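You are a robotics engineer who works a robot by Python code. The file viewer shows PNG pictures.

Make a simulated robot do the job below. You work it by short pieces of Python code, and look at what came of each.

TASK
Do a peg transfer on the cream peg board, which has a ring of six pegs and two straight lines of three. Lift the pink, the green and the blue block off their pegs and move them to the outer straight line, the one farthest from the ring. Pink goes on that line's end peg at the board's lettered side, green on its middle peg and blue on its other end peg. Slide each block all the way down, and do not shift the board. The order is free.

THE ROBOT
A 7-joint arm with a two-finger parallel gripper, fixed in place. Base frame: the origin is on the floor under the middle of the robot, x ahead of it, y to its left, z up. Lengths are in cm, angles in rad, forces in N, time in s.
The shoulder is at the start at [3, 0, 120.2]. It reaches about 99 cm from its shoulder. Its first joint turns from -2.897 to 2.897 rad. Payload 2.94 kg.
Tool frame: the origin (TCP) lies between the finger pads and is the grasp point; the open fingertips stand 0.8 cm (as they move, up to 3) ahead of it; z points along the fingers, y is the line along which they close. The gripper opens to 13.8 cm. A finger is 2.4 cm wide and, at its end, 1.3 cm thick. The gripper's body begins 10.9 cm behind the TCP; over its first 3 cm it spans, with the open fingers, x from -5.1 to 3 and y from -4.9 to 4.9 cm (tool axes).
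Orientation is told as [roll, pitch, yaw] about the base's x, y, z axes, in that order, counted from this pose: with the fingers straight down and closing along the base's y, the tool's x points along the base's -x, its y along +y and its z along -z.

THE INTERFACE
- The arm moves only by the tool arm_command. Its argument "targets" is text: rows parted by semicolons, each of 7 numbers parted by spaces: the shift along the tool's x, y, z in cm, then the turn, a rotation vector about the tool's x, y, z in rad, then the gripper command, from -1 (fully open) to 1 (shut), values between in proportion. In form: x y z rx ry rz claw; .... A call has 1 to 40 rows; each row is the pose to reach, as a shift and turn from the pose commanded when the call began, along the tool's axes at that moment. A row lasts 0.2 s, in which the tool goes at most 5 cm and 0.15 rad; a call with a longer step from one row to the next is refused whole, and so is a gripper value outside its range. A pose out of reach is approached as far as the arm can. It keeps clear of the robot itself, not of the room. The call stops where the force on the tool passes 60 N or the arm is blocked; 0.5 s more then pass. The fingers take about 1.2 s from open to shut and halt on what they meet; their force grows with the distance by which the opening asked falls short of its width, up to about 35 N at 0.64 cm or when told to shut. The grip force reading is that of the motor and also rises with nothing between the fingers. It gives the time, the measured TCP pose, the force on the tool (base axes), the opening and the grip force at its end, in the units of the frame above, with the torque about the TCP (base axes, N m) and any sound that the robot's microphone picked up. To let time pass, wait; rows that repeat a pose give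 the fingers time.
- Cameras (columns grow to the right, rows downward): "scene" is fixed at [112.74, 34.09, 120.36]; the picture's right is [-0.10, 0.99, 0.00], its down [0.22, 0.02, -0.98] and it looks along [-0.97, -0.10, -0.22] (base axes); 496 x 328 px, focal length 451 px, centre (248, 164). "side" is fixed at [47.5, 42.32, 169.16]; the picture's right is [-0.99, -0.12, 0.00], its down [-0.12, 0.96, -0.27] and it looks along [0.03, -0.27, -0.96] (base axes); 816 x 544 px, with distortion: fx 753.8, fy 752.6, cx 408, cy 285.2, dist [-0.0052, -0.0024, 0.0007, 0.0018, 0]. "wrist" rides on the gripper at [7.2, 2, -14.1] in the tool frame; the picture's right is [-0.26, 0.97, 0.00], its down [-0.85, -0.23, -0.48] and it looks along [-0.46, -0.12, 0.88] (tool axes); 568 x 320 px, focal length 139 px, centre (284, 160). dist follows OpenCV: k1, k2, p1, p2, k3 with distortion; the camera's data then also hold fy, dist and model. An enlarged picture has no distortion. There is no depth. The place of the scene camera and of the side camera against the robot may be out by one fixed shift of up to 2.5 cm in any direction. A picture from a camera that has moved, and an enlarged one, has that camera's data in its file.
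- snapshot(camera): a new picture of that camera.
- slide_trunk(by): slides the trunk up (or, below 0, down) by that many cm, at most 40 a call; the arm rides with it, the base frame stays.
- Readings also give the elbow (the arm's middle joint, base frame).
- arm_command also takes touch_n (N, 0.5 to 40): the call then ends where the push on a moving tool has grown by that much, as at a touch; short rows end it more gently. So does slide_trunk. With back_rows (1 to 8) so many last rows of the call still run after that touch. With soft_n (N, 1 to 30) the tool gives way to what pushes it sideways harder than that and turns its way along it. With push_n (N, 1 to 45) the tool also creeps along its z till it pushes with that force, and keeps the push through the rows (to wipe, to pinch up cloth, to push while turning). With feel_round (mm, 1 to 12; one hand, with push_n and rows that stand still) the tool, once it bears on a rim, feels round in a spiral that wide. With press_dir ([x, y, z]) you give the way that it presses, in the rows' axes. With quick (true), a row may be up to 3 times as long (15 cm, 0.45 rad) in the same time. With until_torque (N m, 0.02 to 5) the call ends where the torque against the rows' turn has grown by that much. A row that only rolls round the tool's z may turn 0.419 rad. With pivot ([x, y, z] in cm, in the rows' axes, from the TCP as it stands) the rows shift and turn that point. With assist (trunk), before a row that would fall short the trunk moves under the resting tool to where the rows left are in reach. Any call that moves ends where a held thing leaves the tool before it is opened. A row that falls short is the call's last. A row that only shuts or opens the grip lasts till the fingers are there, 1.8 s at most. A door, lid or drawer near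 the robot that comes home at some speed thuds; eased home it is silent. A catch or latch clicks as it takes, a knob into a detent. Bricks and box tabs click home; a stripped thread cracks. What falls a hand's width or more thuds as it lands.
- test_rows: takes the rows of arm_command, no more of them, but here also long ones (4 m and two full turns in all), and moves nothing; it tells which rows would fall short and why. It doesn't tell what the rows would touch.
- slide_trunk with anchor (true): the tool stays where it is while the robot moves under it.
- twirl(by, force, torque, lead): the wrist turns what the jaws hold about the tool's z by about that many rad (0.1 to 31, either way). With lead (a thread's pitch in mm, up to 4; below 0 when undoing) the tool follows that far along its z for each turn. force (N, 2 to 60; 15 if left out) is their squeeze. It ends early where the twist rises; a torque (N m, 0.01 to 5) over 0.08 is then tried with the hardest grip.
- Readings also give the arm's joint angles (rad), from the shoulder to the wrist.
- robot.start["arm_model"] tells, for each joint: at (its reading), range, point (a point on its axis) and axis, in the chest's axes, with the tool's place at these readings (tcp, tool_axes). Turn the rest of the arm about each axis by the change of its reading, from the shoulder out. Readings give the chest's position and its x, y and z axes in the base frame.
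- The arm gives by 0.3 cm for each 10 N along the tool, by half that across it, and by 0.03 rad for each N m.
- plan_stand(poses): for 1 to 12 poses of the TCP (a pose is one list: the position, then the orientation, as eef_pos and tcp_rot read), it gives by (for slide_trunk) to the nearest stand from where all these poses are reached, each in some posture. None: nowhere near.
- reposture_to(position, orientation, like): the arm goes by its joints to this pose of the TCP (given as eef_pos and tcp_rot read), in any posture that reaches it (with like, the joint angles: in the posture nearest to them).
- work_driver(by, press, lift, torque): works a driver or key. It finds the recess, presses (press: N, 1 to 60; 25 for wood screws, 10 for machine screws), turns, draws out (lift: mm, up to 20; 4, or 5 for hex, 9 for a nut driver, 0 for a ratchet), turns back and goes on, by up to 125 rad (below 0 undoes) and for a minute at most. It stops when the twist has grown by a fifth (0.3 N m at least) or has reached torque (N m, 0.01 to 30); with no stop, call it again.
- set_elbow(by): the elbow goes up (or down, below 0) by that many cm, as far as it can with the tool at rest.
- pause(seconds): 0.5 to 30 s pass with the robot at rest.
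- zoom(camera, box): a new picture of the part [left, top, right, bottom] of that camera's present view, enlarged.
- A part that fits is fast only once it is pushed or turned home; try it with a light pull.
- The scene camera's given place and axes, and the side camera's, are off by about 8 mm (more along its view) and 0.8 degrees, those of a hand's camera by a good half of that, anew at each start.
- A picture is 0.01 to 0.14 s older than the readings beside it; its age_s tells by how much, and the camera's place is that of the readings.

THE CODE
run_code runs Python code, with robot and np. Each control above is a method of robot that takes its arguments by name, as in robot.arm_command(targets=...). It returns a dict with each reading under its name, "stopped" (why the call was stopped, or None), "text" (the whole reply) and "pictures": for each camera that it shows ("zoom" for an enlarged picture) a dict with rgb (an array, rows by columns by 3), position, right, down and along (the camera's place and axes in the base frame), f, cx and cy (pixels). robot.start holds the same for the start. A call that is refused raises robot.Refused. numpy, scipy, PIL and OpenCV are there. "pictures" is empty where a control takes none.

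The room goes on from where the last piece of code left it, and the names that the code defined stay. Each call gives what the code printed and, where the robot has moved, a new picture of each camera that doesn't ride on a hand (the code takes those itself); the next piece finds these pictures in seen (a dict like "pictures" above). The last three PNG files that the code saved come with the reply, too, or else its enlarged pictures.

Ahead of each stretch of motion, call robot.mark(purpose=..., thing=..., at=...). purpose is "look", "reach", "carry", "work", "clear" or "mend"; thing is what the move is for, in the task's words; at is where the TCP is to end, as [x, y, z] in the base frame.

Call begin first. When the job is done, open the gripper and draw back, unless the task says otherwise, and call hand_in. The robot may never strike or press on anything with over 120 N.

Request:
begin()

```text
The code runs in /workdir/runs/start0.
time_s: 0.0
eef_pos: [34.61, 20.61, 121.09]
tcp_rot: [0.0, 0.001, 0.0]
force: [-0.1, -0.3, -0.5]
moment: [0.02, 0.0, -0.02]
width: 13.81
grasp_force: 0.1
joint angles: [-0.59, 0.002, -0.01, 1.892, 0.0, 1.25, 0.579]
elbow: [5.74, 1.8, 156.08]
trunk travel left (down, up): [-42.2, 3.2]
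chest position: [0.05, -0.1, 120.26]
chest axes: [[1.0, 0.0004, 0.0], [-0.0004, 1.0, 0.0], [0.0, 0.0, 1.0]]
at 0 s; pictures: scene, side
```

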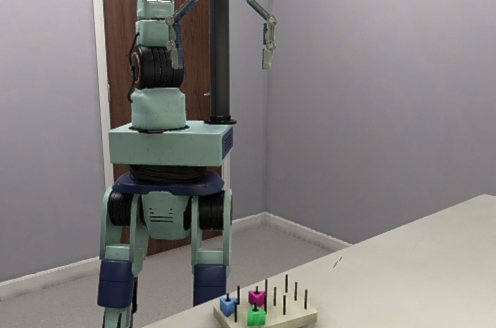

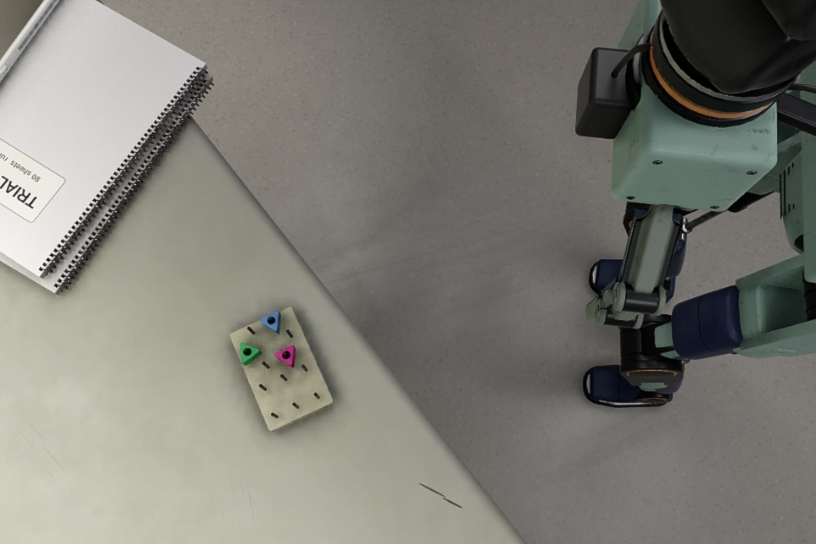

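```python
from PIL import Image
import cv2, json
print(robot.start.keys())
print(robot.start['arm_model'])
def sv(p,name): Image.fromarray(np.asarray(p['rgb']).astype(np.uint8)).save(name)
def info(p): return {k:(v if k!='rgb' else v.shape) for k,v in p.items()}
zs=robot.zoom(camera='side',box=[210,295,350,440])['pictures']['zoom']; sv(zs,'zs.png'); print(info(zs))
zc=robot.zoom(camera='scene',box=[205,255,325,328])['pictures']['zoom']; sv(zc,'zc.png'); print(info(zc))
w=robot.snapshot(camera='wrist')['pictures']['wrist']; sv(w,'w.png'); print(info(w))
for k,p in robot.start['pictures'].items(): print(k,info(p))
```

```text
dict_keys(['stopped', 'text', 'time_s', 'eef_pos', 'tcp_rot', 'force', 'moment', 'width', 'grasp_force', 'joint angles', 'elbow', 'trunk travel left (down, up)', 'chest position', 'chest axes', 'pictures', 'arm_model'])
{'at': [-0.5894, 0.00105, -0.0103, 1.89124, 0.0, 1.24913, 0.57893], 'range': [[-2.86234, 2.86234], [-1.46608, 2.05949], [-2.56563, 2.56563], [0.03491, 2.56563], [-2.86234, 2.86234], [-2.00713, 2.00713], [-3.00197, 3.00197]], 'point': [[3.0, 0.0, -14.0], [3.0, 0.0, 0.0], [3.01, 0.01, 10.8], [5.89, 1.89, 36.0], [15.69, 8.3, 35.7], [34.59, 20.66, 28.18], [34.59, 20.66, 21.18]], 'axis': [[0.0, 0.0, -1.0], [-0.5559, 0.8313, 0.0], [0.0008, 0.0006, 1.0], [-0.5474, 0.8369, 0.0], [0.794, 0.5193, -0.316], [-0.5474, 0.8369, 0.0], [0.0001, 0.0, -1.0]], 'slides': [False, False, False, False, False, False, False], 'tcp': [34.59, 20.66, 0.98], 'tool_axes': [[-1.0, -0.0004, -0.0001], [-0.0004, 1.0, 0.0], [0.0001, 0.0, -1.0]]}
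{'position': array([ 47.5 ,  42.32, 169.16]), 'right': array([-0.9927, -0.1202,  0.    ]), 'down': array([-0.1158,  0.9562, -0.2688]), 'along': array([ 0.0323, -0.2668, -0.9632]), 'f': 2809.4, 'cx': 885.9, 'cy': -36.8, 'age_s': 0.092, 'rgb': (542, 816, 3)}
{'position': array([112.74,  34.09, 120.36]), 'right': array([-0.1037,  0.9946,  0.    ]), 'down': array([ 0.2198,  0.0229, -0.9753]), 'along': array([-0.97  , -0.1011, -0.221 ]), 'f': 1862.4, 'cx': 177.7, 'cy': -349.9, 'age_s': 0.061, 'rgb': (328, 496, 3)}
{'position': array([ 27.41,  22.71, 135.21]), 'right': array([ 2.607e-01,  9.654e-01, -3.000e-04]), 'down': array([ 0.8481, -0.2289,  0.4778]), 'along': array([ 0.4612, -0.1249, -0.8784]), 'f': 138.7, 'cx': 284.0, 'cy': 160.0, 'age_s': 0.028, 'rgb': (320, 568, 3)}
scene {'position': array([112.74,  34.09, 120.36]), 'right': array([-0.1037,  0.9946,  0.    ]), 'down': array([ 0.2198,  0.0229, -0.9753]), 'along': array([-0.97  , -0.1011, -0.221 ]), 'f': 450.6, 'cx': 248.0, 'cy': 164.0, 'age_s': 0.061, 'rgb': (328, 496, 3)}
wrist {'position': array([ 27.41,  22.71, 135.21]), 'right': array([ 2.607e-01,  9.654e-01, -3.000e-04]), 'down': array([ 0.8481, -0.2289,  0.4778]), 'along': array([ 0.4612, -0.1249, -0.8784]), 'f': 138.7, 'cx': 284.0, 'cy': 160.0, 'age_s': 0.028, 'rgb': (320, 568, 3)}
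side {'position': array([ 47.5 ,  42.32, 169.16]), 'right': array([-0.9927, -0.1202,  0.    ]), 'down': array([-0.1158,  0.9562, -0.2688]), 'along': array([ 0.0323, -0.2668, -0.9632]), 'f': 753.8, 'cx': 408.0, 'cy': 285.2, 'fy': 752.6, 'dist': array([-0.0052, -0.0024,  0.0007,  0.0018,  0.    ]), 'model': 'radial', 'age_s': 0.092, 'rgb': (544, 816, 3)}
at 0 s; pictures: zs.png, zc.png, w.png
```

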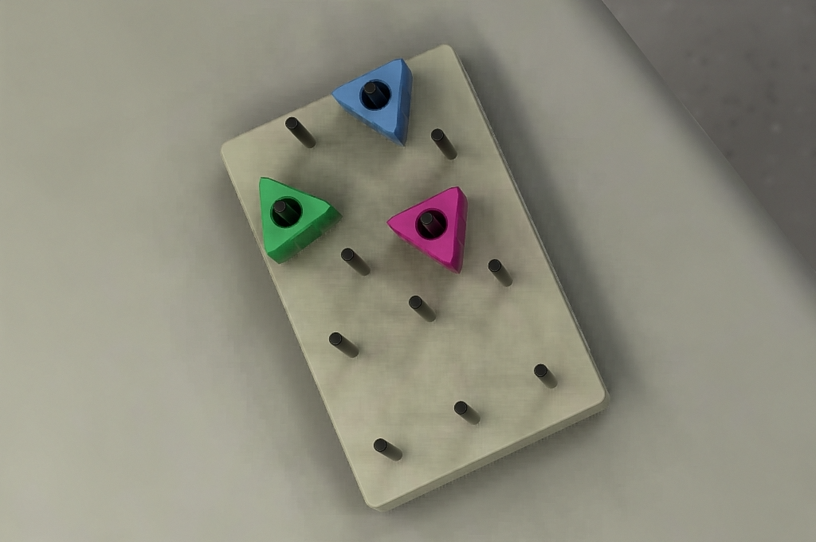

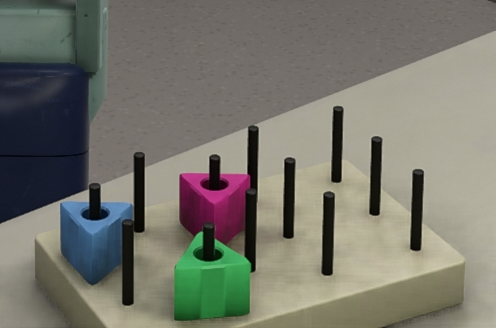

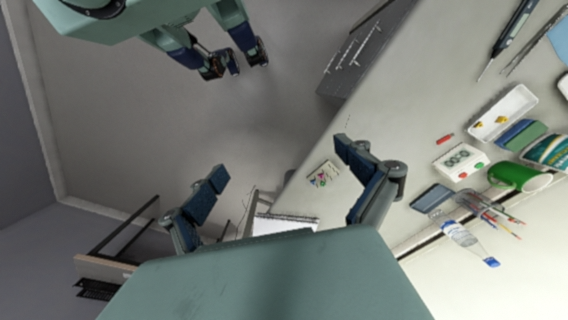

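```python
zs=robot.zoom(camera='side',box=[215,300,351,391])['pictures']['zoom']; sv(zs,'zs.png'); print(info(zs))
zs2=robot.zoom(camera='side',box=[215,350,351,441])['pictures']['zoom']; sv(zs2,'zs2.png'); print(info(zs2))
zw=robot.zoom(camera='wrist',box=[280,148,374,201])['pictures']['zoom']; sv(zw,'zw.png'); print(info(zw))
```

```text
{'position': array([ 47.5 ,  42.32, 169.16]), 'right': array([-0.9927, -0.1202,  0.    ]), 'down': array([-0.1158,  0.9562, -0.2688]), 'along': array([ 0.0323, -0.2668, -0.9632]), 'f': 4476.2, 'cx': 1151.3, 'cy': -88.2, 'age_s': 0.092, 'rgb': (542, 816, 3)}
{'position': array([ 47.5 ,  42.32, 169.16]), 'right': array([-0.9927, -0.1202,  0.    ]), 'down': array([-0.1158,  0.9562, -0.2688]), 'along': array([ 0.0323, -0.2668, -0.9632]), 'f': 4476.2, 'cx': 1151.3, 'cy': -385.5, 'age_s': 0.092, 'rgb': (542, 816, 3)}
{'position': array([ 27.41,  22.71, 135.21]), 'right': array([ 2.607e-01,  9.654e-01, -3.000e-04]), 'down': array([ 0.8481, -0.2289,  0.4778]), 'along': array([ 0.4612, -0.1249, -0.8784]), 'f': 837.5, 'cx': 24.4, 'cy': 72.5, 'age_s': 0.028, 'rgb': (320, 568, 3)}
at 0 s; pictures: zs.png, zs2.png, zw.png
```

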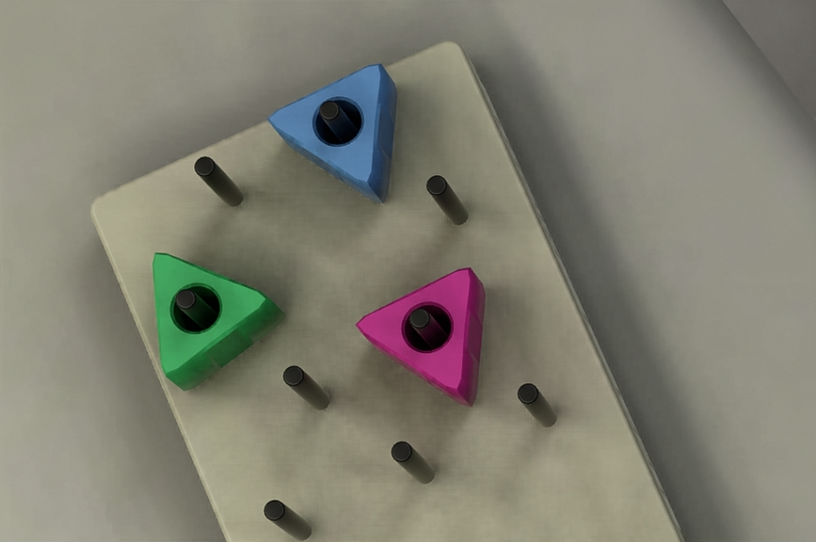

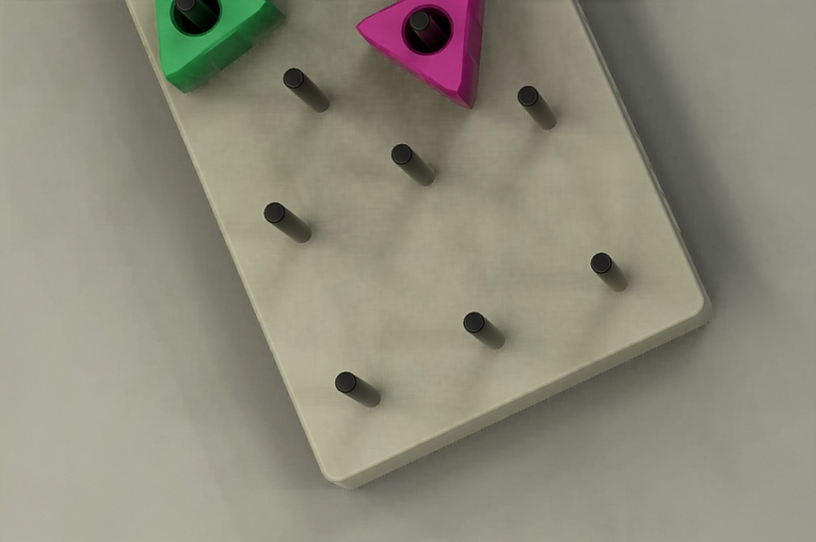

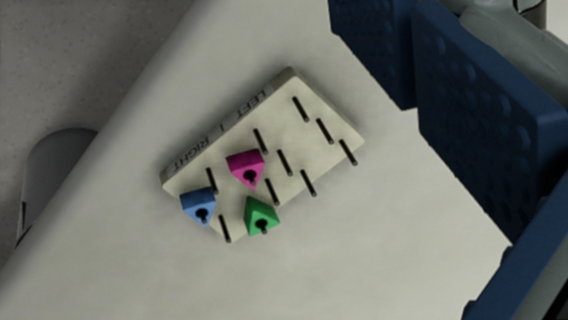

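```python
def ray(p,uv):
    d=np.array(p['along'])+np.array(p['right'])*(uv[0]-p['cx'])/p['f']+np.array(p['down'])*(uv[1]-p['cy'])/p.get('fy',p['f'])
    return np.array(p['position'],float),d/np.linalg.norm(d)
def proj(p,X):
    d=np.asarray(X,float)-p['position']; z=d@p['along']
    return np.stack([p['cx']+p['f']*(d@p['right'])/z,p['cy']+p.get('fy',p['f'])*(d@p['down'])/z],-1)
def tri(rs):
    A=np.zeros((3,3));b=np.zeros(3)
    for o,d in rs:
        M=np.eye(3)-np.outer(d,d);A+=M;b+=M@o
    X=np.linalg.solve(A,b)
    return X,[np.linalg.norm(np.cross(X-o,d)) for o,d in rs]
def onz(p,uv,z):
    o,d=ray(p,uv); return o+d*(z-o[2])/d[2]
np.set_printoptions(precision=3,suppress=True,linewidth=160)
S={'B':(zs,(329,110)),'R1':(zs,(437,185)),'P':(zs,(419.5,318)),'R2':(zs,(293,375)),'G':(zs,(185,299)),'R3':(zs,(204,166)),'I1':(zs,(528,393)),'I2':(zs,(401,451)),'I3':(zs,(274,510)),'O1':(zs2,(601,262)),'O2':(zs2,(474,322)),'O3':(zs2,(345,382))}
C={'B':(95,185),'R1':(139,154),'P':(215,157),'R2':(251,190),'G':(209,227),'R3':(128,222),'I1':(253,128),'I2':(290,160),'I3':(329,194),'O1':(338,108),'O2':(377,139),'O3':(418,172)}
T0={}
for k in S:
    X,e=tri([ray(*S[k]),ray(zc,C[k])]);T0[k]=X;print(k,X,np.round(e,2),proj(zw,X))
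for k,a,b in [('O1',(619,283),(336,180)),('O2',(495,340),(375,213)),('O3',(372,398),(416,248))]:
    print(k,'base',tri([ray(zs2,a),ray(zc,b)]))
def up(p,name,box=None,s=3):
    im=Image.fromarray(p['rgb'])
    if box: im=im.crop(box)
    im.resize((im.width*s,im.height*s),Image.BICUBIC).save(name)
up(zw,'a.png',(150,50,380,260),4)
zc2=robot.zoom(camera='scene',box=[210,273,292,328])['pictures']['zoom']; up(zc2,'b.png',None,2); print(info(zc2))
zf=robot.zoom(camera='scene',box=[155,0,295,93])['pictures']['zoom']; up(zf,'c.png',None,2); print(info(zf))
```

```text
B [63.823 26.562 93.194] [0.01 0.01] [232.511 228.686]
R1 [61.752 27.618 93.14 ] [0.02 0.02] [244.347 199.319]
P [61.674 29.933 93.123] [0.04 0.04] [281.421 190.319]
R2 [63.65  31.163 93.189] [0.06 0.06] [305.117 211.463]
G [65.732 30.101 93.143] [0.03 0.03] [291.678 239.518]
R3 [65.804 27.799 93.208] [0. 0.] [256.174 248.311]
I1 [59.624 30.966 93.077] [0.06 0.06] [294.265 159.808]
I2 [61.612 32.211 93.113] [0.07 0.07] [318.384 181.603]
I3 [63.58  33.447 93.149] [0.09 0.09] [341.661 202.582]
O1 [57.948 33.594 93.05 ] [0.09 0.09] [335.472 127.433]
O2 [59.921 34.841 93.062] [0.1 0.1] [359.38  149.727]
O3 [61.908 36.073 93.088] [0.13 0.13] [382.445 171.762]
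O1 base (array([57.925, 33.605, 90.523]), [np.float64(0.11664767789382985), np.float64(0.1166476778938288)])
O2 base (array([59.915, 34.85 , 90.555]), [np.float64(0.11475592823638024), np.float64(0.11475592823637804)])
O3 base (array([61.871, 36.086, 90.578]), [np.float64(0.1280215675667443), np.float64(0.12802156756674468)])
{'position': array([112.74,  34.09, 120.36]), 'right': array([-0.104,  0.995,  0.   ]), 'down': array([ 0.22 ,  0.023, -0.975]), 'along': array([-0.97 , -0.101, -0.221]), 'f': 2687.1, 'cx': 230.1, 'cy': -650.0, 'age_s': 0.061, 'rgb': (328, 496, 3)}
{'position': array([112.74,  34.09, 120.36]), 'right': array([-0.104,  0.995,  0.   ]), 'down': array([ 0.22 ,  0.023, -0.975]), 'along': array([-0.97 , -0.101, -0.221]), 'f': 1589.2, 'cx': 329.1, 'cy': 578.4, 'age_s': 0.061, 'rgb': (328, 496, 3)}
at 0 s; pictures: a.png, b.png, c.png
```

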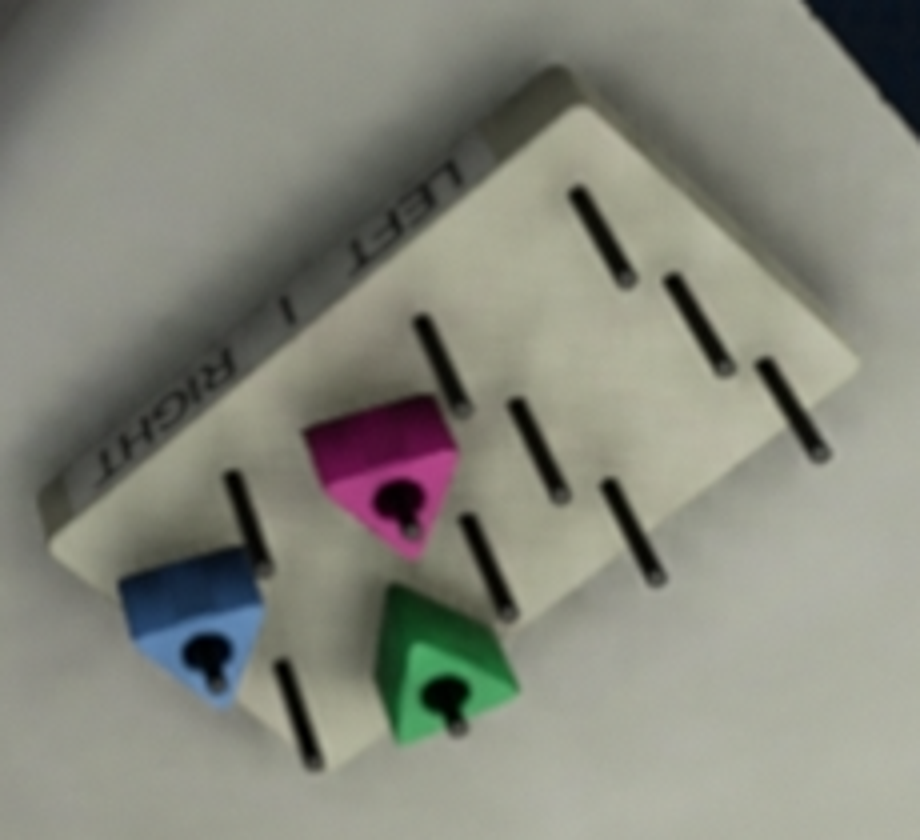

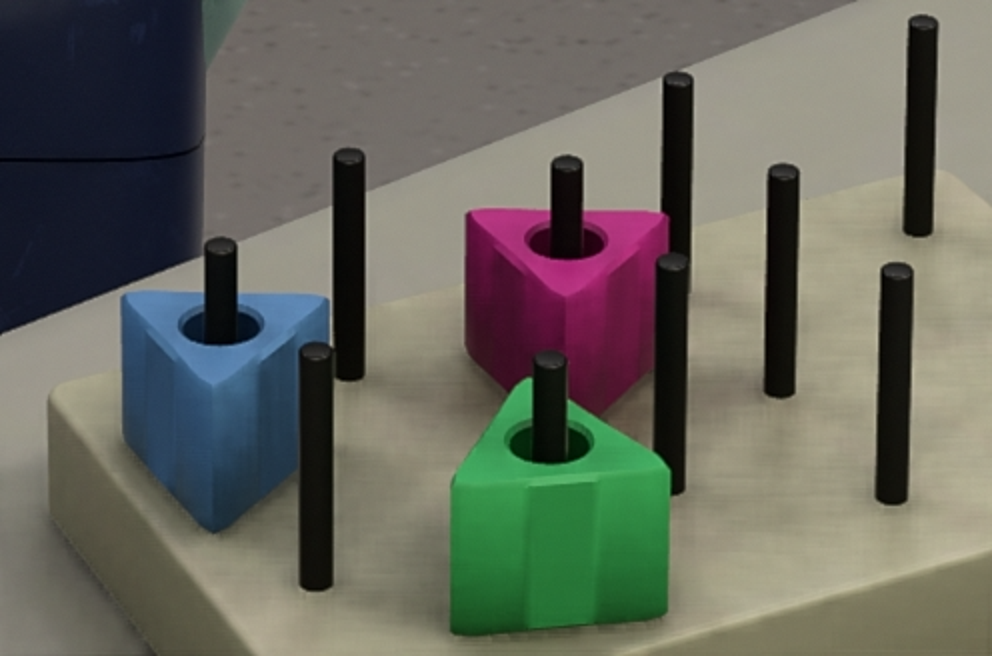

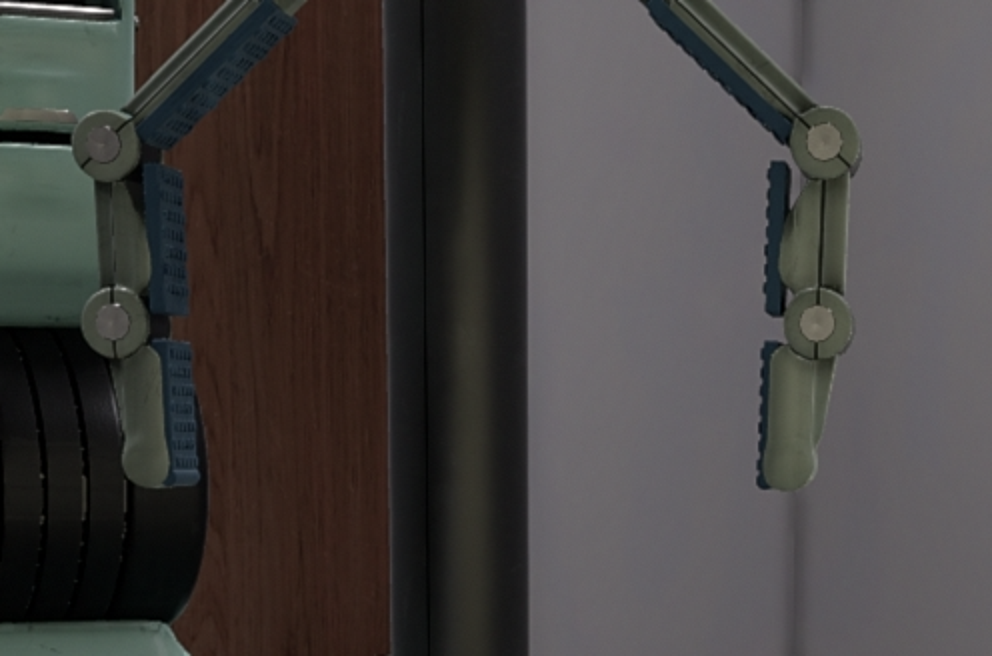

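```python
up(zs,'a.png',(130,40,510,420),3)
zg=robot.zoom(camera='side',box=[560,250,696,341])['pictures']['zoom']; sv(zg,'b.png'); print(info(zg))
zw2=robot.zoom(camera='wrist',box=[150,110,420,262])['pictures']['zoom']; up(zw2,'c.png',None,2); print(info(zw2))
```

```text
{'position': array([ 47.5 ,  42.32, 169.16]), 'right': array([-0.993, -0.12 ,  0.   ]), 'down': array([-0.116,  0.956, -0.269]), 'along': array([ 0.032, -0.267, -0.963]), 'f': 4480.3, 'cx': -898.2, 'cy': 209.9, 'age_s': 0.092, 'rgb': (542, 816, 3)}
{'position': array([ 27.41,  22.71, 135.21]), 'right': array([ 0.261,  0.965, -0.   ]), 'down': array([ 0.848, -0.229,  0.478]), 'along': array([ 0.461, -0.125, -0.878]), 'f': 291.8, 'cx': 281.9, 'cy': 105.3, 'age_s': 0.028, 'rgb': (320, 568, 3)}
at 0 s; pictures: a.png, b.png, c.png
```

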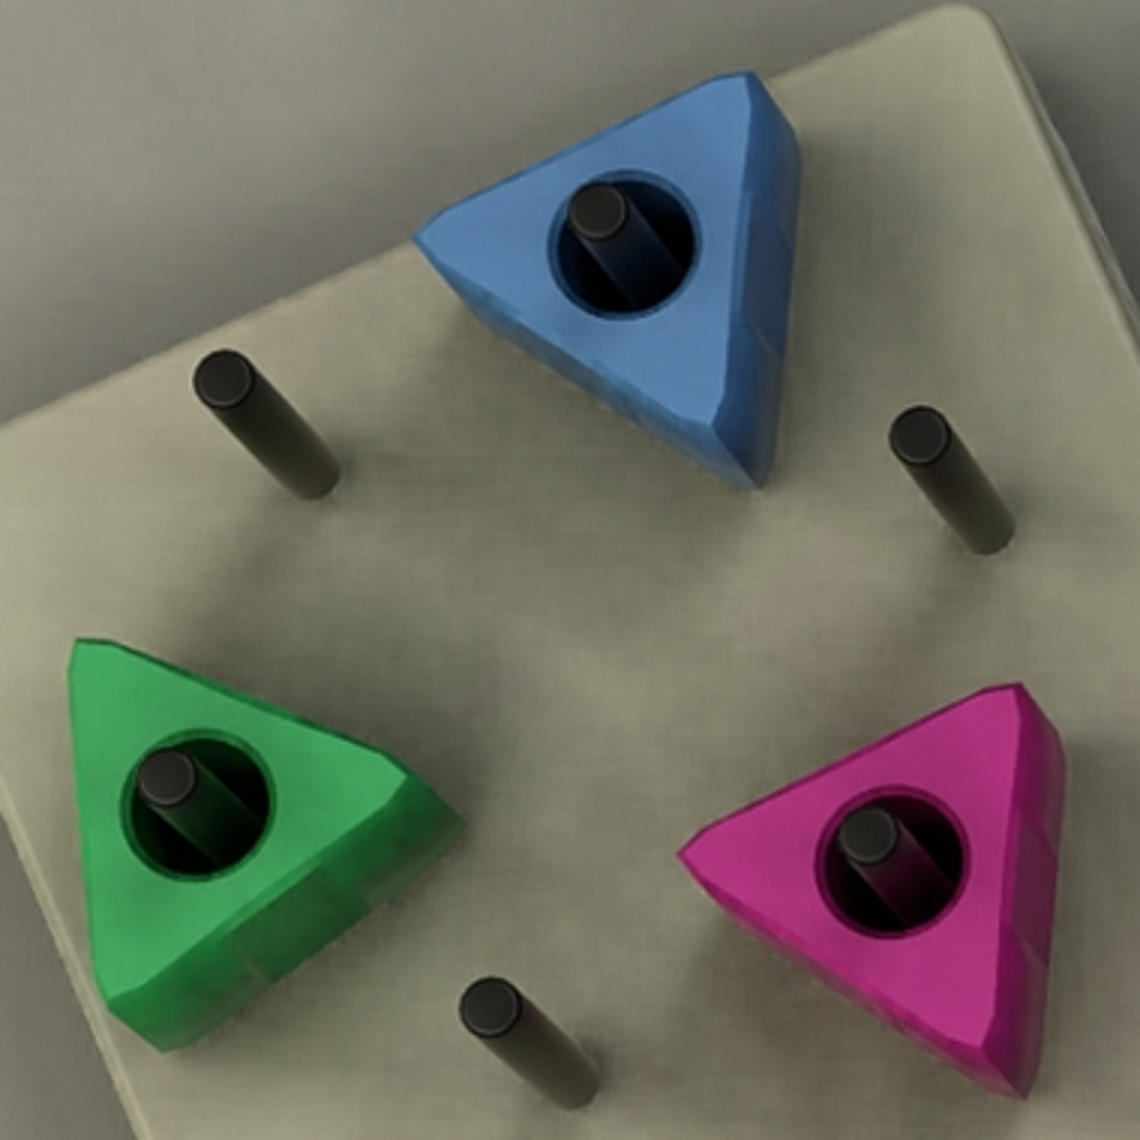

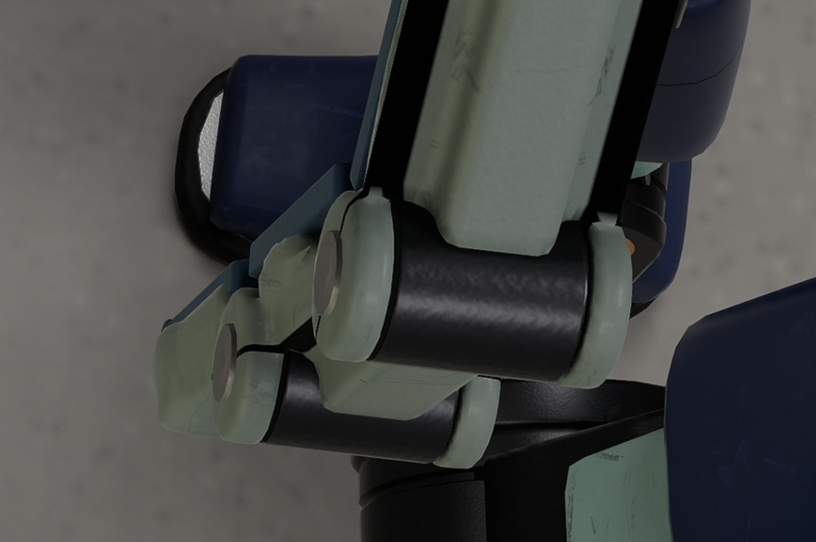

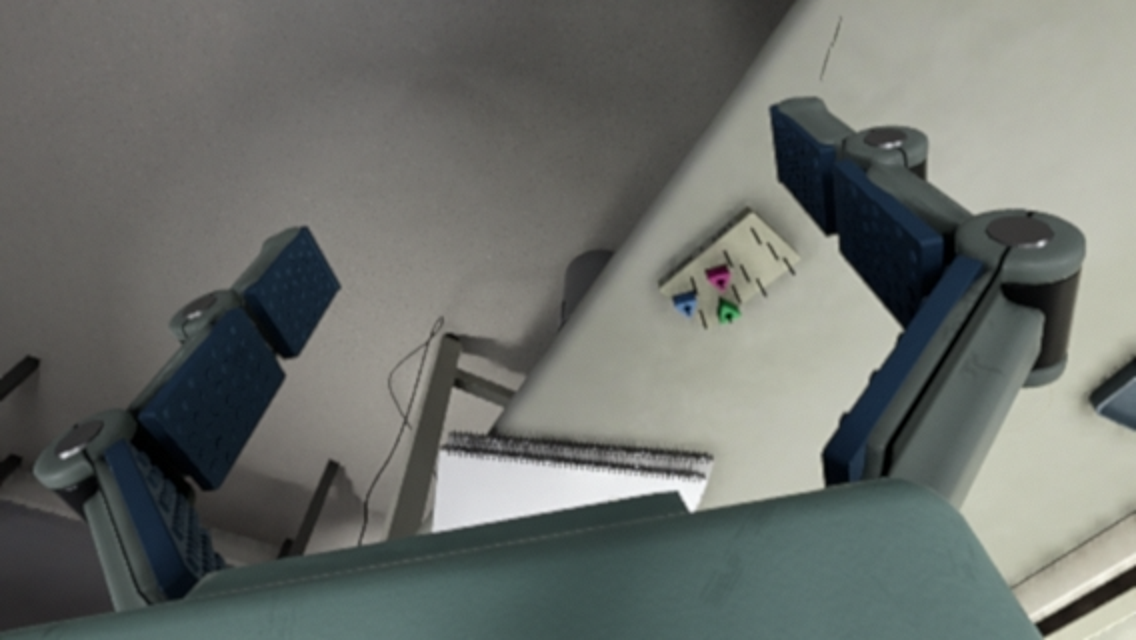

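```python
def a2z(u): return (130+(u[0]+.5)/3-.5,40+(u[1]+.5)/3-.5)
cor={'B':[(415,237),(752,71),(712,428)],'G':[(77,640),(407,774),(109,1003)],'P':[(678,855),(1021,684),(982,1048)]}
hole={'B':(624,244),'G':(197,804),'P':(892,861)}
hs={'B':(221,325),'G':(549,441),'P':(567,239)}
for k in hole: print(k,tri([ray(zs,a2z(hole[k])),ray(zc2,(hs[k][0]/2,hs[k][1]/2))]))
u=T0['O3']-T0['O1']+T0['I3']-T0['I1']+T0['G']-T0['R1']; ang0=np.arctan2(u[1],u[0]); print(np.degrees(ang0))
def R2(a): return np.array([[np.cos(a),-np.sin(a)],[np.sin(a),np.cos(a)]])
def tob(X): return R2(-ang0)@(np.asarray(X)[:2]-T0['O2'][:2])
PB={k:tob(onz(*S[k],93.13)) for k in S}
for k in PB: print(k,PB[k],tob(T0[k]))
BL={}
for k in cor:
    c=np.array([tob(onz(zs,a2z(q),92.15)) for q in cor[k]]);m=c.mean(0)
    an=np.degrees(np.arctan2(*(c-m).T[::-1]))
    print(k,m,tob(onz(zs,a2z(hole[k]),92.15)),np.linalg.norm(c-m,axis=1),an,an+np.degrees(ang0))
    BL[k]=(m,np.mean(an%120))
print(BL)
for q in [(zs,(89,203)),(zs,(455,38))   ,(zs2,(708,310)),(zs2,(330,485))]: print(tob(onz(*q,90.6)))
```

```text
B (array([63.832, 26.551, 92.293]), [np.float64(0.006826559610040097), np.float64(0.006826559610051934)])
G (array([65.724, 30.093, 92.32 ]), [np.float64(0.03690744775384233), np.float64(0.03690744775384985)])
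P (array([61.681, 29.928, 92.256]), [np.float64(0.03803916081324016), np.float64(0.03803916081323547)])
32.0312583184806
B [-1.082 -9.115] [-1.082 -9.088]
R1 [-2.27  -7.084] [-2.278 -7.095]
P [-1.097 -5.056] [-1.117 -5.091]
R2 [ 1.246 -5.062] [ 1.211 -5.097]
G [ 2.431 -7.076] [ 2.413 -7.101]
R3 [ 1.261 -9.113] [ 1.253 -9.091]
I1 [-2.279 -3.065] [-2.307 -3.128]
I2 [ 0.073 -3.067] [ 0.038 -3.127]
I3 [ 2.414 -3.052] [ 2.363 -3.123]
O1 [-2.289  0.078] [-2.334 -0.011]
O2 [0.052 0.096] [0. 0.]
O3 [2.407 0.101] [ 2.338 -0.01 ]
B [-1.084 -9.139] [-1.074 -9.15 ] [1.246 1.257 1.231] [ -27.316 -148.397   91.674] [   4.715 -116.366  123.706]
G [ 2.44  -7.107] [ 2.441 -7.115] [1.237 1.22  1.243] [-77.229 163.538  43.807] [-45.198 195.57   75.839]
P [-1.093 -5.082] [-1.086 -5.091] [1.254 1.258 1.224] [ -26.975 -148.697   91.998] [   5.056 -116.666  124.029]
{'B': (array([-1.084, -9.139]), np.float64(91.9871658771395)), 'G': (array([ 2.44 , -7.107]), np.float64(43.3722425208475)), 'P': (array([-1.093, -5.082]), np.float64(92.10848260922074))}
[  3.637 -10.091]
[ -3.469 -10.118]
[-3.508  1.212]
[3.612 1.197]
at 0 s; pictures: none, as the robot has not moved
```

```python
from scipy.spatial.transform import Rotation as Rot
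from scipy.optimize import least_squares
R0=np.diag([-1.,1,-1])
def Rtool(rpy): return Rot.from_euler('xyz',rpy).as_matrix()@R0
def pose(r): return np.array(r['eef_pos'],float),Rtool(r['tcp_rot'])
POSES=[pose(robot.start)]
# parameters: name -> (value, prior sigma)
PR={'shift':([0,0,0],[1.3]*3),'scene_t':([0,0,0],[.8,.5,.5]),'scene_r':([0,0,0],[.01]*3),'side_t':([0,0,0],[.5,.5,.8]),'side_r':([0,0,0],[.01]*3),
 'wrist_t':([0,0,0],[.3]*3),'wrist_r':([0,0,0],[.006]*3),'board':([60,33,90.6,ang0],[10,10,10,1]),'geo':([2.34,3.12,7.1,2.34,2.55],[.2]*5),
 'pin':([1.4,1.4],[.5,.5]),'f0':([8.5,-7.3,8.4,-3.2,6.9,.8],[2,2,2,2,.1,.15]),'padw':([1.1],[.2]),'fs':([0,0,0],[.003]*3),'dp0':([0]*6,[.04]*3+[.0015]*3)}
def pegb(k,g):
    s,d1,d2,r,h=g
    if k[0] in 'OI': return np.array([(int(k[1])-2)*s,0 if k[0]=='O' else -d1])
    a=np.radians({'G':0,'R2':60,'P':120,'R1':180,'B':240,'R3':300}[k]); return np.array([r*np.cos(a),-d2+r*np.sin(a)])
def pegw(k,V,top=1):
    b=V['board'];q=R2(b[3])@pegb(k,V['geo'])+b[:2];return np.array([q[0],q[1],b[2]+top*V['geo'][4]])
def tpose(i,V):
    t,R=POSES[i];d=V.get('dp%d'%i,np.zeros(6));return t+d[:3],Rot.from_rotvec(d[3:]).as_matrix()@R
_t,_R=POSES[0]
def cam(p,name,i,V):
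    A=np.array([p['right'],p['down'],p['along']]).T; pos=np.array(p['position'],float)
    if name=='wrist':
        t,R=tpose(i,V); pos=t+R@(WT+V['wrist_t']); A=R@Rot.from_rotvec(V['wrist_r']).as_matrix()@WA
    else:
        pos=pos+V['shift']+V[name+'_t']; A=Rot.from_rotvec(V[name+'_r']).as_matrix()@A
    return dict(position=pos,right=A[:,0],down=A[:,1],along=A[:,2],f=p['f']*(1+V['fs'][['scene','side','wrist'].index(name)]),cx=p['cx'],cy=p['cy'])
WT=_R.T@(w['position']-_t); WA=_R.T@np.array([w['right'],w['down'],w['along']]).T; print(WT,WA.T)
WT=np.array([7.2,2.0,-14.1])
def point(key,i,V):
    if key[0]=='peg': return pegw(key[1],V,key[2])
    t,R=tpose(i,V)
    if key[0]=='tool': return t+R@V[key[1]]
    f=V[key[1]];sx,sy=key[2:4]
    if key[0]=='pu': q=[sx*V['pin'][0],sy*f[0],f[1]]
    if key[0]=='pl': q=[sx*V['pin'][1],sy*f[2],f[3]]
    if key[0]=='tip': q=[sx*V['padw'][0],sy*f[4],f[5]]
    return t+R@np.array(q)
OBS=[]
def ob(p,name,i,key,uv,sig=1.): OBS.append(({k:p[k] for k in p if k!='rgb'},name,i,key,np.array(uv,float),sig))
def un(u,s,o=(0,0)): return (o[0]+(u[0]+.5)/s-.5,o[1]+(u[1]+.5)/s-.5)
for k in S: ob(S[k][0],'side',0,('peg',k,1),S[k][1]); ob(zc,'scene',0,('peg',k,1),C[k])
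for k,a,b in [('O1',(619,283),(336,180)),('O2',(495,340),(375,213)),('O3',(372,398),(416,248))]:
    ob(zs2,'side',0,('peg',k,0),a,2); ob(zc,'scene',0,('peg',k,0),b)
for k,u in {'O1':(628,281),'O2':(726,369),'O3':(822,455),'I1':(463,411),'I2':(562,497),'I3':(657,579),'R1':(263,571),'P':(412,529),'R2':(508,614),'G':(458,729),'R3':(314,765),'B':(218,686)}.items():
    ob(zw,'wrist',0,('peg',k,1),un(u,4,(150,50)),.6)
for key,u in [(('pu','f0',-1,-1),(102,144)),(('pl','f0',-1,-1),(112,321)),(('pu','f0',-1,1),(823,142)),(('pl','f0',-1,1),(816,323))]: ob(zf,'scene',0,key,un(u,2),.7)
ob(zg,'side',0,('pu','f0',-1,1),(326,272),3);ob(zg,'side',0,('pl','f0',-1,1),(222,362),3)
for key,u in [(('pu','f0',1,1),(1019,232)),(('pl','f0',1,1),(884,137)),(('pu','f0',1,-1),(79,438)),(('pl','f0',1,-1),(198,306)),(('tip','f0',1,-1),(305,227)),(('tip','f0',-1,-1),(341,287)),(('tip','f0',1,1),(770,107)),(('tip','f0',-1,1),(778,180))]: ob(zw2,'wrist',0,key,un(u,2),1)
def solve(verbose=True,V0=None):
    ks=list(PR);n=np.cumsum([0]+[len(PR[k][0]) for k in ks])
    x0=np.concatenate([PR[k][0] for k in ks]).astype(float);sg=np.concatenate([PR[k][1] for k in ks])
    unp=lambda x:{k:x[n[j]:n[j+1]] for j,k in enumerate(ks)}
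    def res(x):
        V=unp(x);cc={};out=[]
        for p,nm,i,key,uv,s in OBS:
            h=(nm,i,p['f'],p['cx'],p['cy'])
            if h not in cc: cc[h]=cam(p,nm,i,V)
            out.append((proj(cc[h],point(key,i,V))-uv)/s)
        return np.concatenate(out+[(x-x0)/sg])
    xs=x0 if V0 is None else np.concatenate([V0.get(k,PR[k][0]) for k in ks])
    r=least_squares(res,xs,x_scale=sg);V=unp(r.x);sd=unp(np.sqrt(np.diag(np.linalg.inv(r.jac.T@r.jac))))
    if verbose:
        for k in ks: print(k,V[k],'+-',sd[k])
        e=r.fun[:2*len(OBS)].reshape(-1,2);print('rms',np.sqrt((e**2).mean()))
        for o,q in zip(OBS,e):
            if np.abs(q).max()>2: print(o[1:4],q)
    return V
V=solve()
for k in ['G','P','B','O1','O2','O3']: print(k,pegw(k,V))
```

```text
[  7.214   2.1   -14.113] [[-0.261  0.965  0.   ]
 [-0.848 -0.229 -0.479]
 [-0.462 -0.125  0.878]]
shift [-1.242 -1.2    0.362] +- [0.484 0.399 0.49 ]
scene_t [ 0.029 -0.079  0.419] +- [0.617 0.378 0.426]
scene_r [ 0.006  0.001 -0.005] +- [0.002 0.004 0.004]
side_t [-0.195 -0.098 -0.935] +- [0.437 0.374 0.531]
side_r [ 0.002  0.001 -0.   ] +- [0.002 0.004 0.004]
wrist_t [ 0.301  0.844 -0.252] +- [0.098 0.055 0.175]
wrist_r [-0.004  0.003  0.006] +- [0.002 0.003 0.002]
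board [58.22  33.857 91.162  0.562] +- [0.214 0.151 0.343 0.004]
geo [2.306 3.105 7.057 2.305 2.538] +- [0.02  0.028 0.059 0.02  0.034]
pin [1.261 1.288] +- [0.074 0.069]
f0 [ 8.38  -6.654  8.28  -2.666  6.912  0.861] +- [0.072 0.162 0.071 0.166 0.063 0.136]
padw [1.146] +- [0.033]
fs [ 0.     0.001 -0.   ] +- [0.003 0.003 0.003]
dp0 [ 0.001  0.001 -0.    -0.     0.     0.   ] +- [0.04  0.04  0.04  0.001 0.001 0.001]
rms 0.39614061025186115
G [63.929 29.111 93.7  ]
P [59.94 28.96 93.7 ]
B [62.066 25.581 93.7  ]
O1 [56.268 32.629 93.7  ]
O2 [58.22  33.857 93.7  ]
O3 [60.172 35.086 93.7  ]
at 0 s; pictures: none, as the robot has not moved
```

```python
def blockpoly(c,a):
    pts=[]
    for j in range(3):
        t=np.radians(a+120*j)
        for q in [(1.08,-.135),(1.24,0),(1.08,.135)]: pts.append(c+R2(t)@np.array(q))
    return np.array(pts)
def dense(P,n=12): return np.concatenate([np.linspace(P[i],P[(i+1)%len(P)],n,endpoint=False) for i in range(len(P))])
def circ(c,r=.16): t=np.linspace(0,2*np.pi,24);return c+r*np.c_[np.cos(t),np.sin(t)]
def clear(c,a,sh,obs,op=2.5):
    # a: apex direction; sh: finger shift toward apex+90
    out={}
    for k,P in obs.items():
        q=(P-c)@R2(np.radians(a));best=9
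        for s in (1,-1):
            d=np.abs(q-[.295+s*(op/2+.65),sh])-[.65,1.2]
            best=min(best,(np.linalg.norm(np.maximum(d,0),axis=1)+np.minimum(d.max(1),0)).min())
        out[k]=round(float(best),2)
    return sorted(out.items(),key=lambda t:t[1])[:3]
pb={k:pegb(k,V['geo']) for k in S}
pegs={k:circ(pb[k]) for k in pb}
def obsf(own,blocks): return {**{k:v for k,v in pegs.items() if k!=own},**{'b'+k:dense(blockpoly(pb[k],a)) for k,a in blocks.items()}}
for a,sh in [(163.4,.7),(163.4,.8),(166,.7),(167,.7),(167,.6),(43.4,.8),(40,.8),(47,.8),(283.4,.8),(283.4,-.8),(287,-.8),(280,-.8),(280,.8),(287,.8)]: print('G',a,sh,clear(pb['G'],a,sh,obsf('G',{'P':92,'B':92})))
for a,sh in [(332,-.5),(332,-.6)]: print('P',a,sh,clear(pb['P'],a,sh,obsf('P',{'B':92})))
for a,sh in [(332,-.5),(332,-.6),(92,-.5),(92,-.6)]: print('B',a,sh,clear(pb['B'],a,sh,obsf('B',{})))
for a in [80,90,100,110,120]: print('G@O2',a,clear(pb['O2'],a,.7,obsf('O2',{})))
for g in [90,100]:
  for a in [260,270,280,290]: print('P@O1',g,a,clear(pb['O1'],a,-.55,obsf('O1',{'O2':g})))
  for a in [70,80,90,100,110,260,270,280,290]: print('B@O3',g,a,clear(pb['O3'],a,-.55,obsf('O3',{'O2':g})))
CMD=[POSES[0][0].copy(),Rtool([0,0,0])]
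def claw(wd): return 1-2*wd/13.8
def rows(wps):
    t,R=CMD;out=[]
    for p,Rn,wd in wps:
        out.append(' '.join('%.4f'%v for v in [*(R.T@(np.array(p)-t)),*Rot.from_matrix(R.T@Rn).as_rotvec(),claw(wd)]))
    return '; '.join(out)
def Ry(deg): return Rtool([0,0,np.radians(deg)])
print(robot.test_rows(targets=rows([([64,28.4,101],Ry(108),2.5),([64,28.4,94.5],Ry(108),2.5),([60.8,35.5,99],Ry(32),2.5),([60.8,35.5,94.5],Ry(32),2.5)]))['text'])
```

```text
G 163.4 0.7 [('bB', 0.03), ('bP', 0.08), ('B', 0.84)]
G 163.4 0.8 [('bB', 0.01), ('bP', 0.18), ('B', 0.74)]
G 166 0.7 [('bB', -0.0), ('bP', 0.2), ('B', 0.71)]
G 167 0.7 [('bB', 0.02), ('bP', 0.24), ('B', 0.67)]
G 167 0.6 [('bB', 0.05), ('bP', 0.16), ('B', 0.77)]
G 43.4 0.8 [('R3', 0.1), ('bP', 0.68), ('I3', 0.71)]
G 40 0.8 [('R3', 0.23), ('bP', 0.6), ('I3', 0.87)]
G 47 0.8 [('R3', -0.04), ('I3', 0.54), ('bB', 0.69)]
G 283.4 0.8 [('R2', 0.1), ('R3', 1.02), ('I3', 1.43)]
G 283.4 -0.8 [('R3', -0.29), ('R2', -0.21), ('bP', -0.03)]
G 287 -0.8 [('R3', -0.19), ('R2', -0.17), ('bP', -0.15)]
G 280 -0.8 [('R3', -0.38), ('R2', -0.25), ('bP', 0.08)]
G 280 0.8 [('R2', 0.23), ('R3', 0.92), ('I3', 1.48)]
G 287 0.8 [('R2', -0.03), ('R3', 1.13), ('I3', 1.36)]
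P 332 -0.5 [('R2', 0.22), ('I1', 0.33), ('bB', 0.8)]
P 332 -0.6 [('R2', 0.32), ('I1', 0.43), ('bB', 0.71)]
B 332 -0.5 [('R3', 0.22), ('R1', 0.36), ('G', 2.53)]
B 332 -0.6 [('R3', 0.32), ('R1', 0.46), ('G', 2.63)]
B 92 -0.5 [('R1', 0.22), ('R3', 0.9), ('P', 0.99)]
B 92 -0.6 [('R1', 0.32), ('R3', 0.85), ('P', 0.99)]
G@O2 80 [('O1', 0.51), ('I2', 0.64), ('I1', 1.04)]
G@O2 90 [('I2', 0.69), ('I1', 0.78), ('O1', 0.88)]
G@O2 100 [('I2', 0.64), ('I1', 0.84), ('O1', 1.04)]
G@O2 110 [('I2', 0.5), ('O1', 0.64), ('I1', 1.17)]
G@O2 120 [('O1', 0.24), ('I2', 0.27), ('O3', 1.34)]
P@O1 90 260 [('I1', 0.05), ('bO2', 1.06), ('O2', 1.55)]
P@O1 90 270 [('I1', 0.1), ('bO2', 1.09), ('I2', 1.52)]
P@O1 90 280 [('I1', 0.05), ('bO2', 0.85), ('I2', 1.08)]
P@O1 90 290 [('I1', -0.09), ('bO2', 0.62), ('I2', 0.81)]
B@O3 90 70 [('bO2', 0.3), ('I3', 0.5), ('I2', 1.36)]
B@O3 90 80 [('bO2', 0.47), ('I3', 0.64), ('I2', 1.46)]
B@O3 90 90 [('bO2', 0.67), ('I3', 0.69), ('I2', 1.7)]
B@O3 90 100 [('I3', 0.64), ('bO2', 0.87), ('O2', 1.82)]
B@O3 90 110 [('I3', 0.62), ('bO2', 0.97), ('O2', 1.54)]
B@O3 90 260 [('I3', 0.05), ('I2', 0.45), ('bO2', 0.56)]
B@O3 90 270 [('I3', 0.1), ('bO2', 0.3), ('I2', 0.46)]
B@O3 90 280 [('I3', 0.05), ('bO2', 0.05), ('O2', 0.6)]
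B@O3 90 290 [('bO2', -0.18), ('I3', -0.09), ('O2', 0.29)]
P@O1 100 260 [('I1', 0.05), ('bO2', 1.04), ('O2', 1.55)]
P@O1 100 270 [('I1', 0.1), ('bO2', 1.03), ('I2', 1.52)]
P@O1 100 280 [('I1', 0.05), ('bO2', 0.76), ('I2', 1.08)]
P@O1 100 290 [('I1', -0.09), ('bO2', 0.48), ('I2', 0.81)]
B@O3 100 70 [('bO2', 0.32), ('I3', 0.5), ('I2', 1.36)]
B@O3 100 80 [('bO2', 0.52), ('I3', 0.64), ('I2', 1.46)]
B@O3 100 90 [('I3', 0.69), ('bO2', 0.72), ('I2', 1.7)]
B@O3 100 100 [('I3', 0.64), ('bO2', 0.92), ('O2', 1.82)]
B@O3 100 110 [('I3', 0.62), ('bO2', 1.03), ('O2', 1.54)]
B@O3 100 260 [('I3', 0.05), ('I2', 0.45), ('bO2', 0.6)]
B@O3 100 270 [('I3', 0.1), ('bO2', 0.39), ('I2', 0.46)]
B@O3 100 280 [('I3', 0.05), ('bO2', 0.1), ('O2', 0.6)]
B@O3 100 290 [('bO2', -0.15), ('I3', -0.09), ('O2', 0.29)]
every row is in reach
at 0 s; pictures: scene, side
```

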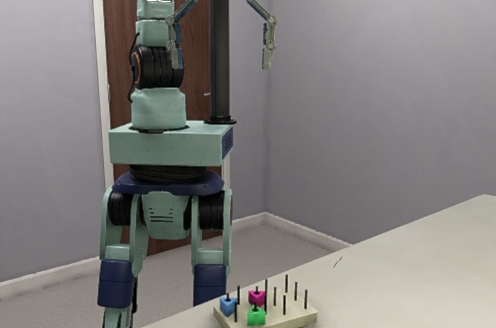

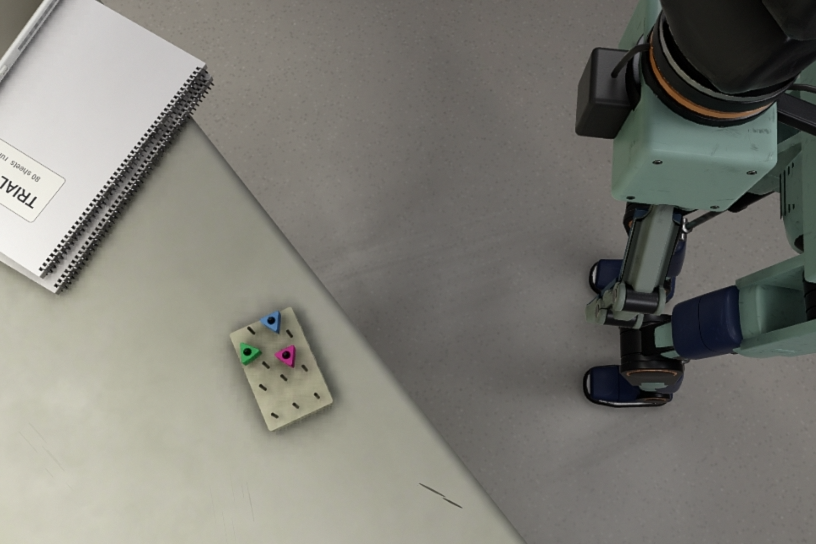

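```python
ST={'p':CMD[0].copy(),'yaw':0.,'w':13.8}
def send(wps,**kw):
    # wps: list of (position, yaw deg, opening)
    r=robot.arm_command(targets=rows([(p,Ry(y),wd) for p,y,wd in wps]),**kw)
    p,y,wd=wps[-1];ST.update(p=np.array(p,float),yaw=y,w=wd);CMD[0]=ST['p'].copy();CMD[1]=Ry(y)
    print('stopped',r['stopped'],'cmd',ST['p'],np.radians(y).round(3),'read',r['eef_pos'],r['tcp_rot'],'F',r['force'],'w',r['width'],'g',r['grasp_force'])
    return r
def ease(n): s=np.arange(1,n+1)/n; return s*s*(3-2*s)
def curve(ctrl,yaw,wd,n):
    from math import comb
    P=np.array([ST['p']]+[np.array(c,float) for c in ctrl]);m=len(P)-1
    return [(sum(comb(m,j)*s**j*(1-s)**(m-j)*P[j] for j in range(m+1)),ST['yaw']+(yaw-ST['yaw'])*s,ST['w']+(wd-ST['w'])*min(1,(i+1)/max(1,n-3))) for i,s in enumerate(ease(n))]
def gxy(c,apex,sh,off=.295): return np.array(c[:2])+R2(np.radians(apex))@np.array([off,sh])
def zoomat(name,X,half,i=None,base=None):
    p=base if base is not None else robot.start['pictures'][name]
    c=cam(p,name,len(POSES)-1 if i is None else i,V);u,v=proj(c,X);H,W=p['rgb'].shape[:2];hh=half*H/W
    u=np.clip(u,half,W-half);v=np.clip(v,hh,H-hh)
    return robot.zoom(camera=name,box=[int(round(u-half)),int(round(v-hh)),int(round(u+half)),int(round(v+hh))])['pictures']['zoom']
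g=gxy(pegw('B',V),124.2,-.6);tgt=[g[0],g[1],100.]
robot.mark(purpose='reach',thing='blue block',at=[float(g[0]),float(g[1]),94.9])
r=send(curve([[g[0]-3,g[1]-.5,115],tgt],34.2,2.5,15));print(r['text'])
POSES.append(pose(r))
w1=zoomat('wrist',[61,28.5,93],60);up(w1,'a.png',None,2)
c1=zoomat('scene',[g[0],g[1],101],60);up(c1,'b.png',None,2)
w1f=robot.snapshot(camera='wrist')['pictures']['wrist'];up(w1f,'c.png',None,2)
print(info(w1),POSES[1][1].T@(w1['position']-POSES[1][0]))
```

```text
stopped None cmd [ 62.397  26.162 100.   ] 0.597 read [62.4, 26.32, 99.97] [0.005, 0.003, 0.599] F [0.2, 0.5, 0.6] w 2.42 g 0.1
time_s: 3.5
eef_pos: [62.4, 26.32, 99.97]
tcp_rot: [0.005, 0.003, 0.599]
force: [0.2, 0.5, 0.6]
moment: [-0.01, 0.01, 0.0]
width: 2.42
grasp_force: 0.1
joint angles: [-0.389, 0.962, 0.054, 1.016, -0.045, 1.166, -0.161]
elbow: [32.28, 12.29, 138.16]
joints allow a turn about the tool's z of: [3.491, -3.142]
trunk travel left (down, up): [-42.2, 3.2]
chest position: [0.06, -0.1, 120.26]
chest axes: [[1.0, 0.0, -0.0001], [0.0, 1.0, 0.0], [0.0001, 0.0, 1.0]]
{'position': array([ 55.38,  23.86, 114.16]), 'right': array([-0.326,  0.945,  0.001]), 'down': array([0.832, 0.286, 0.474]), 'along': array([ 0.448,  0.156, -0.88 ]), 'f': 656.5, 'cx': 236.7, 'cy': 266.5, 'age_s': 0.024, 'rgb': (320, 568, 3)} [  7.227   1.997 -14.159]
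at 4 s; pictures: scene, side, a.png, b.png, c.png
```

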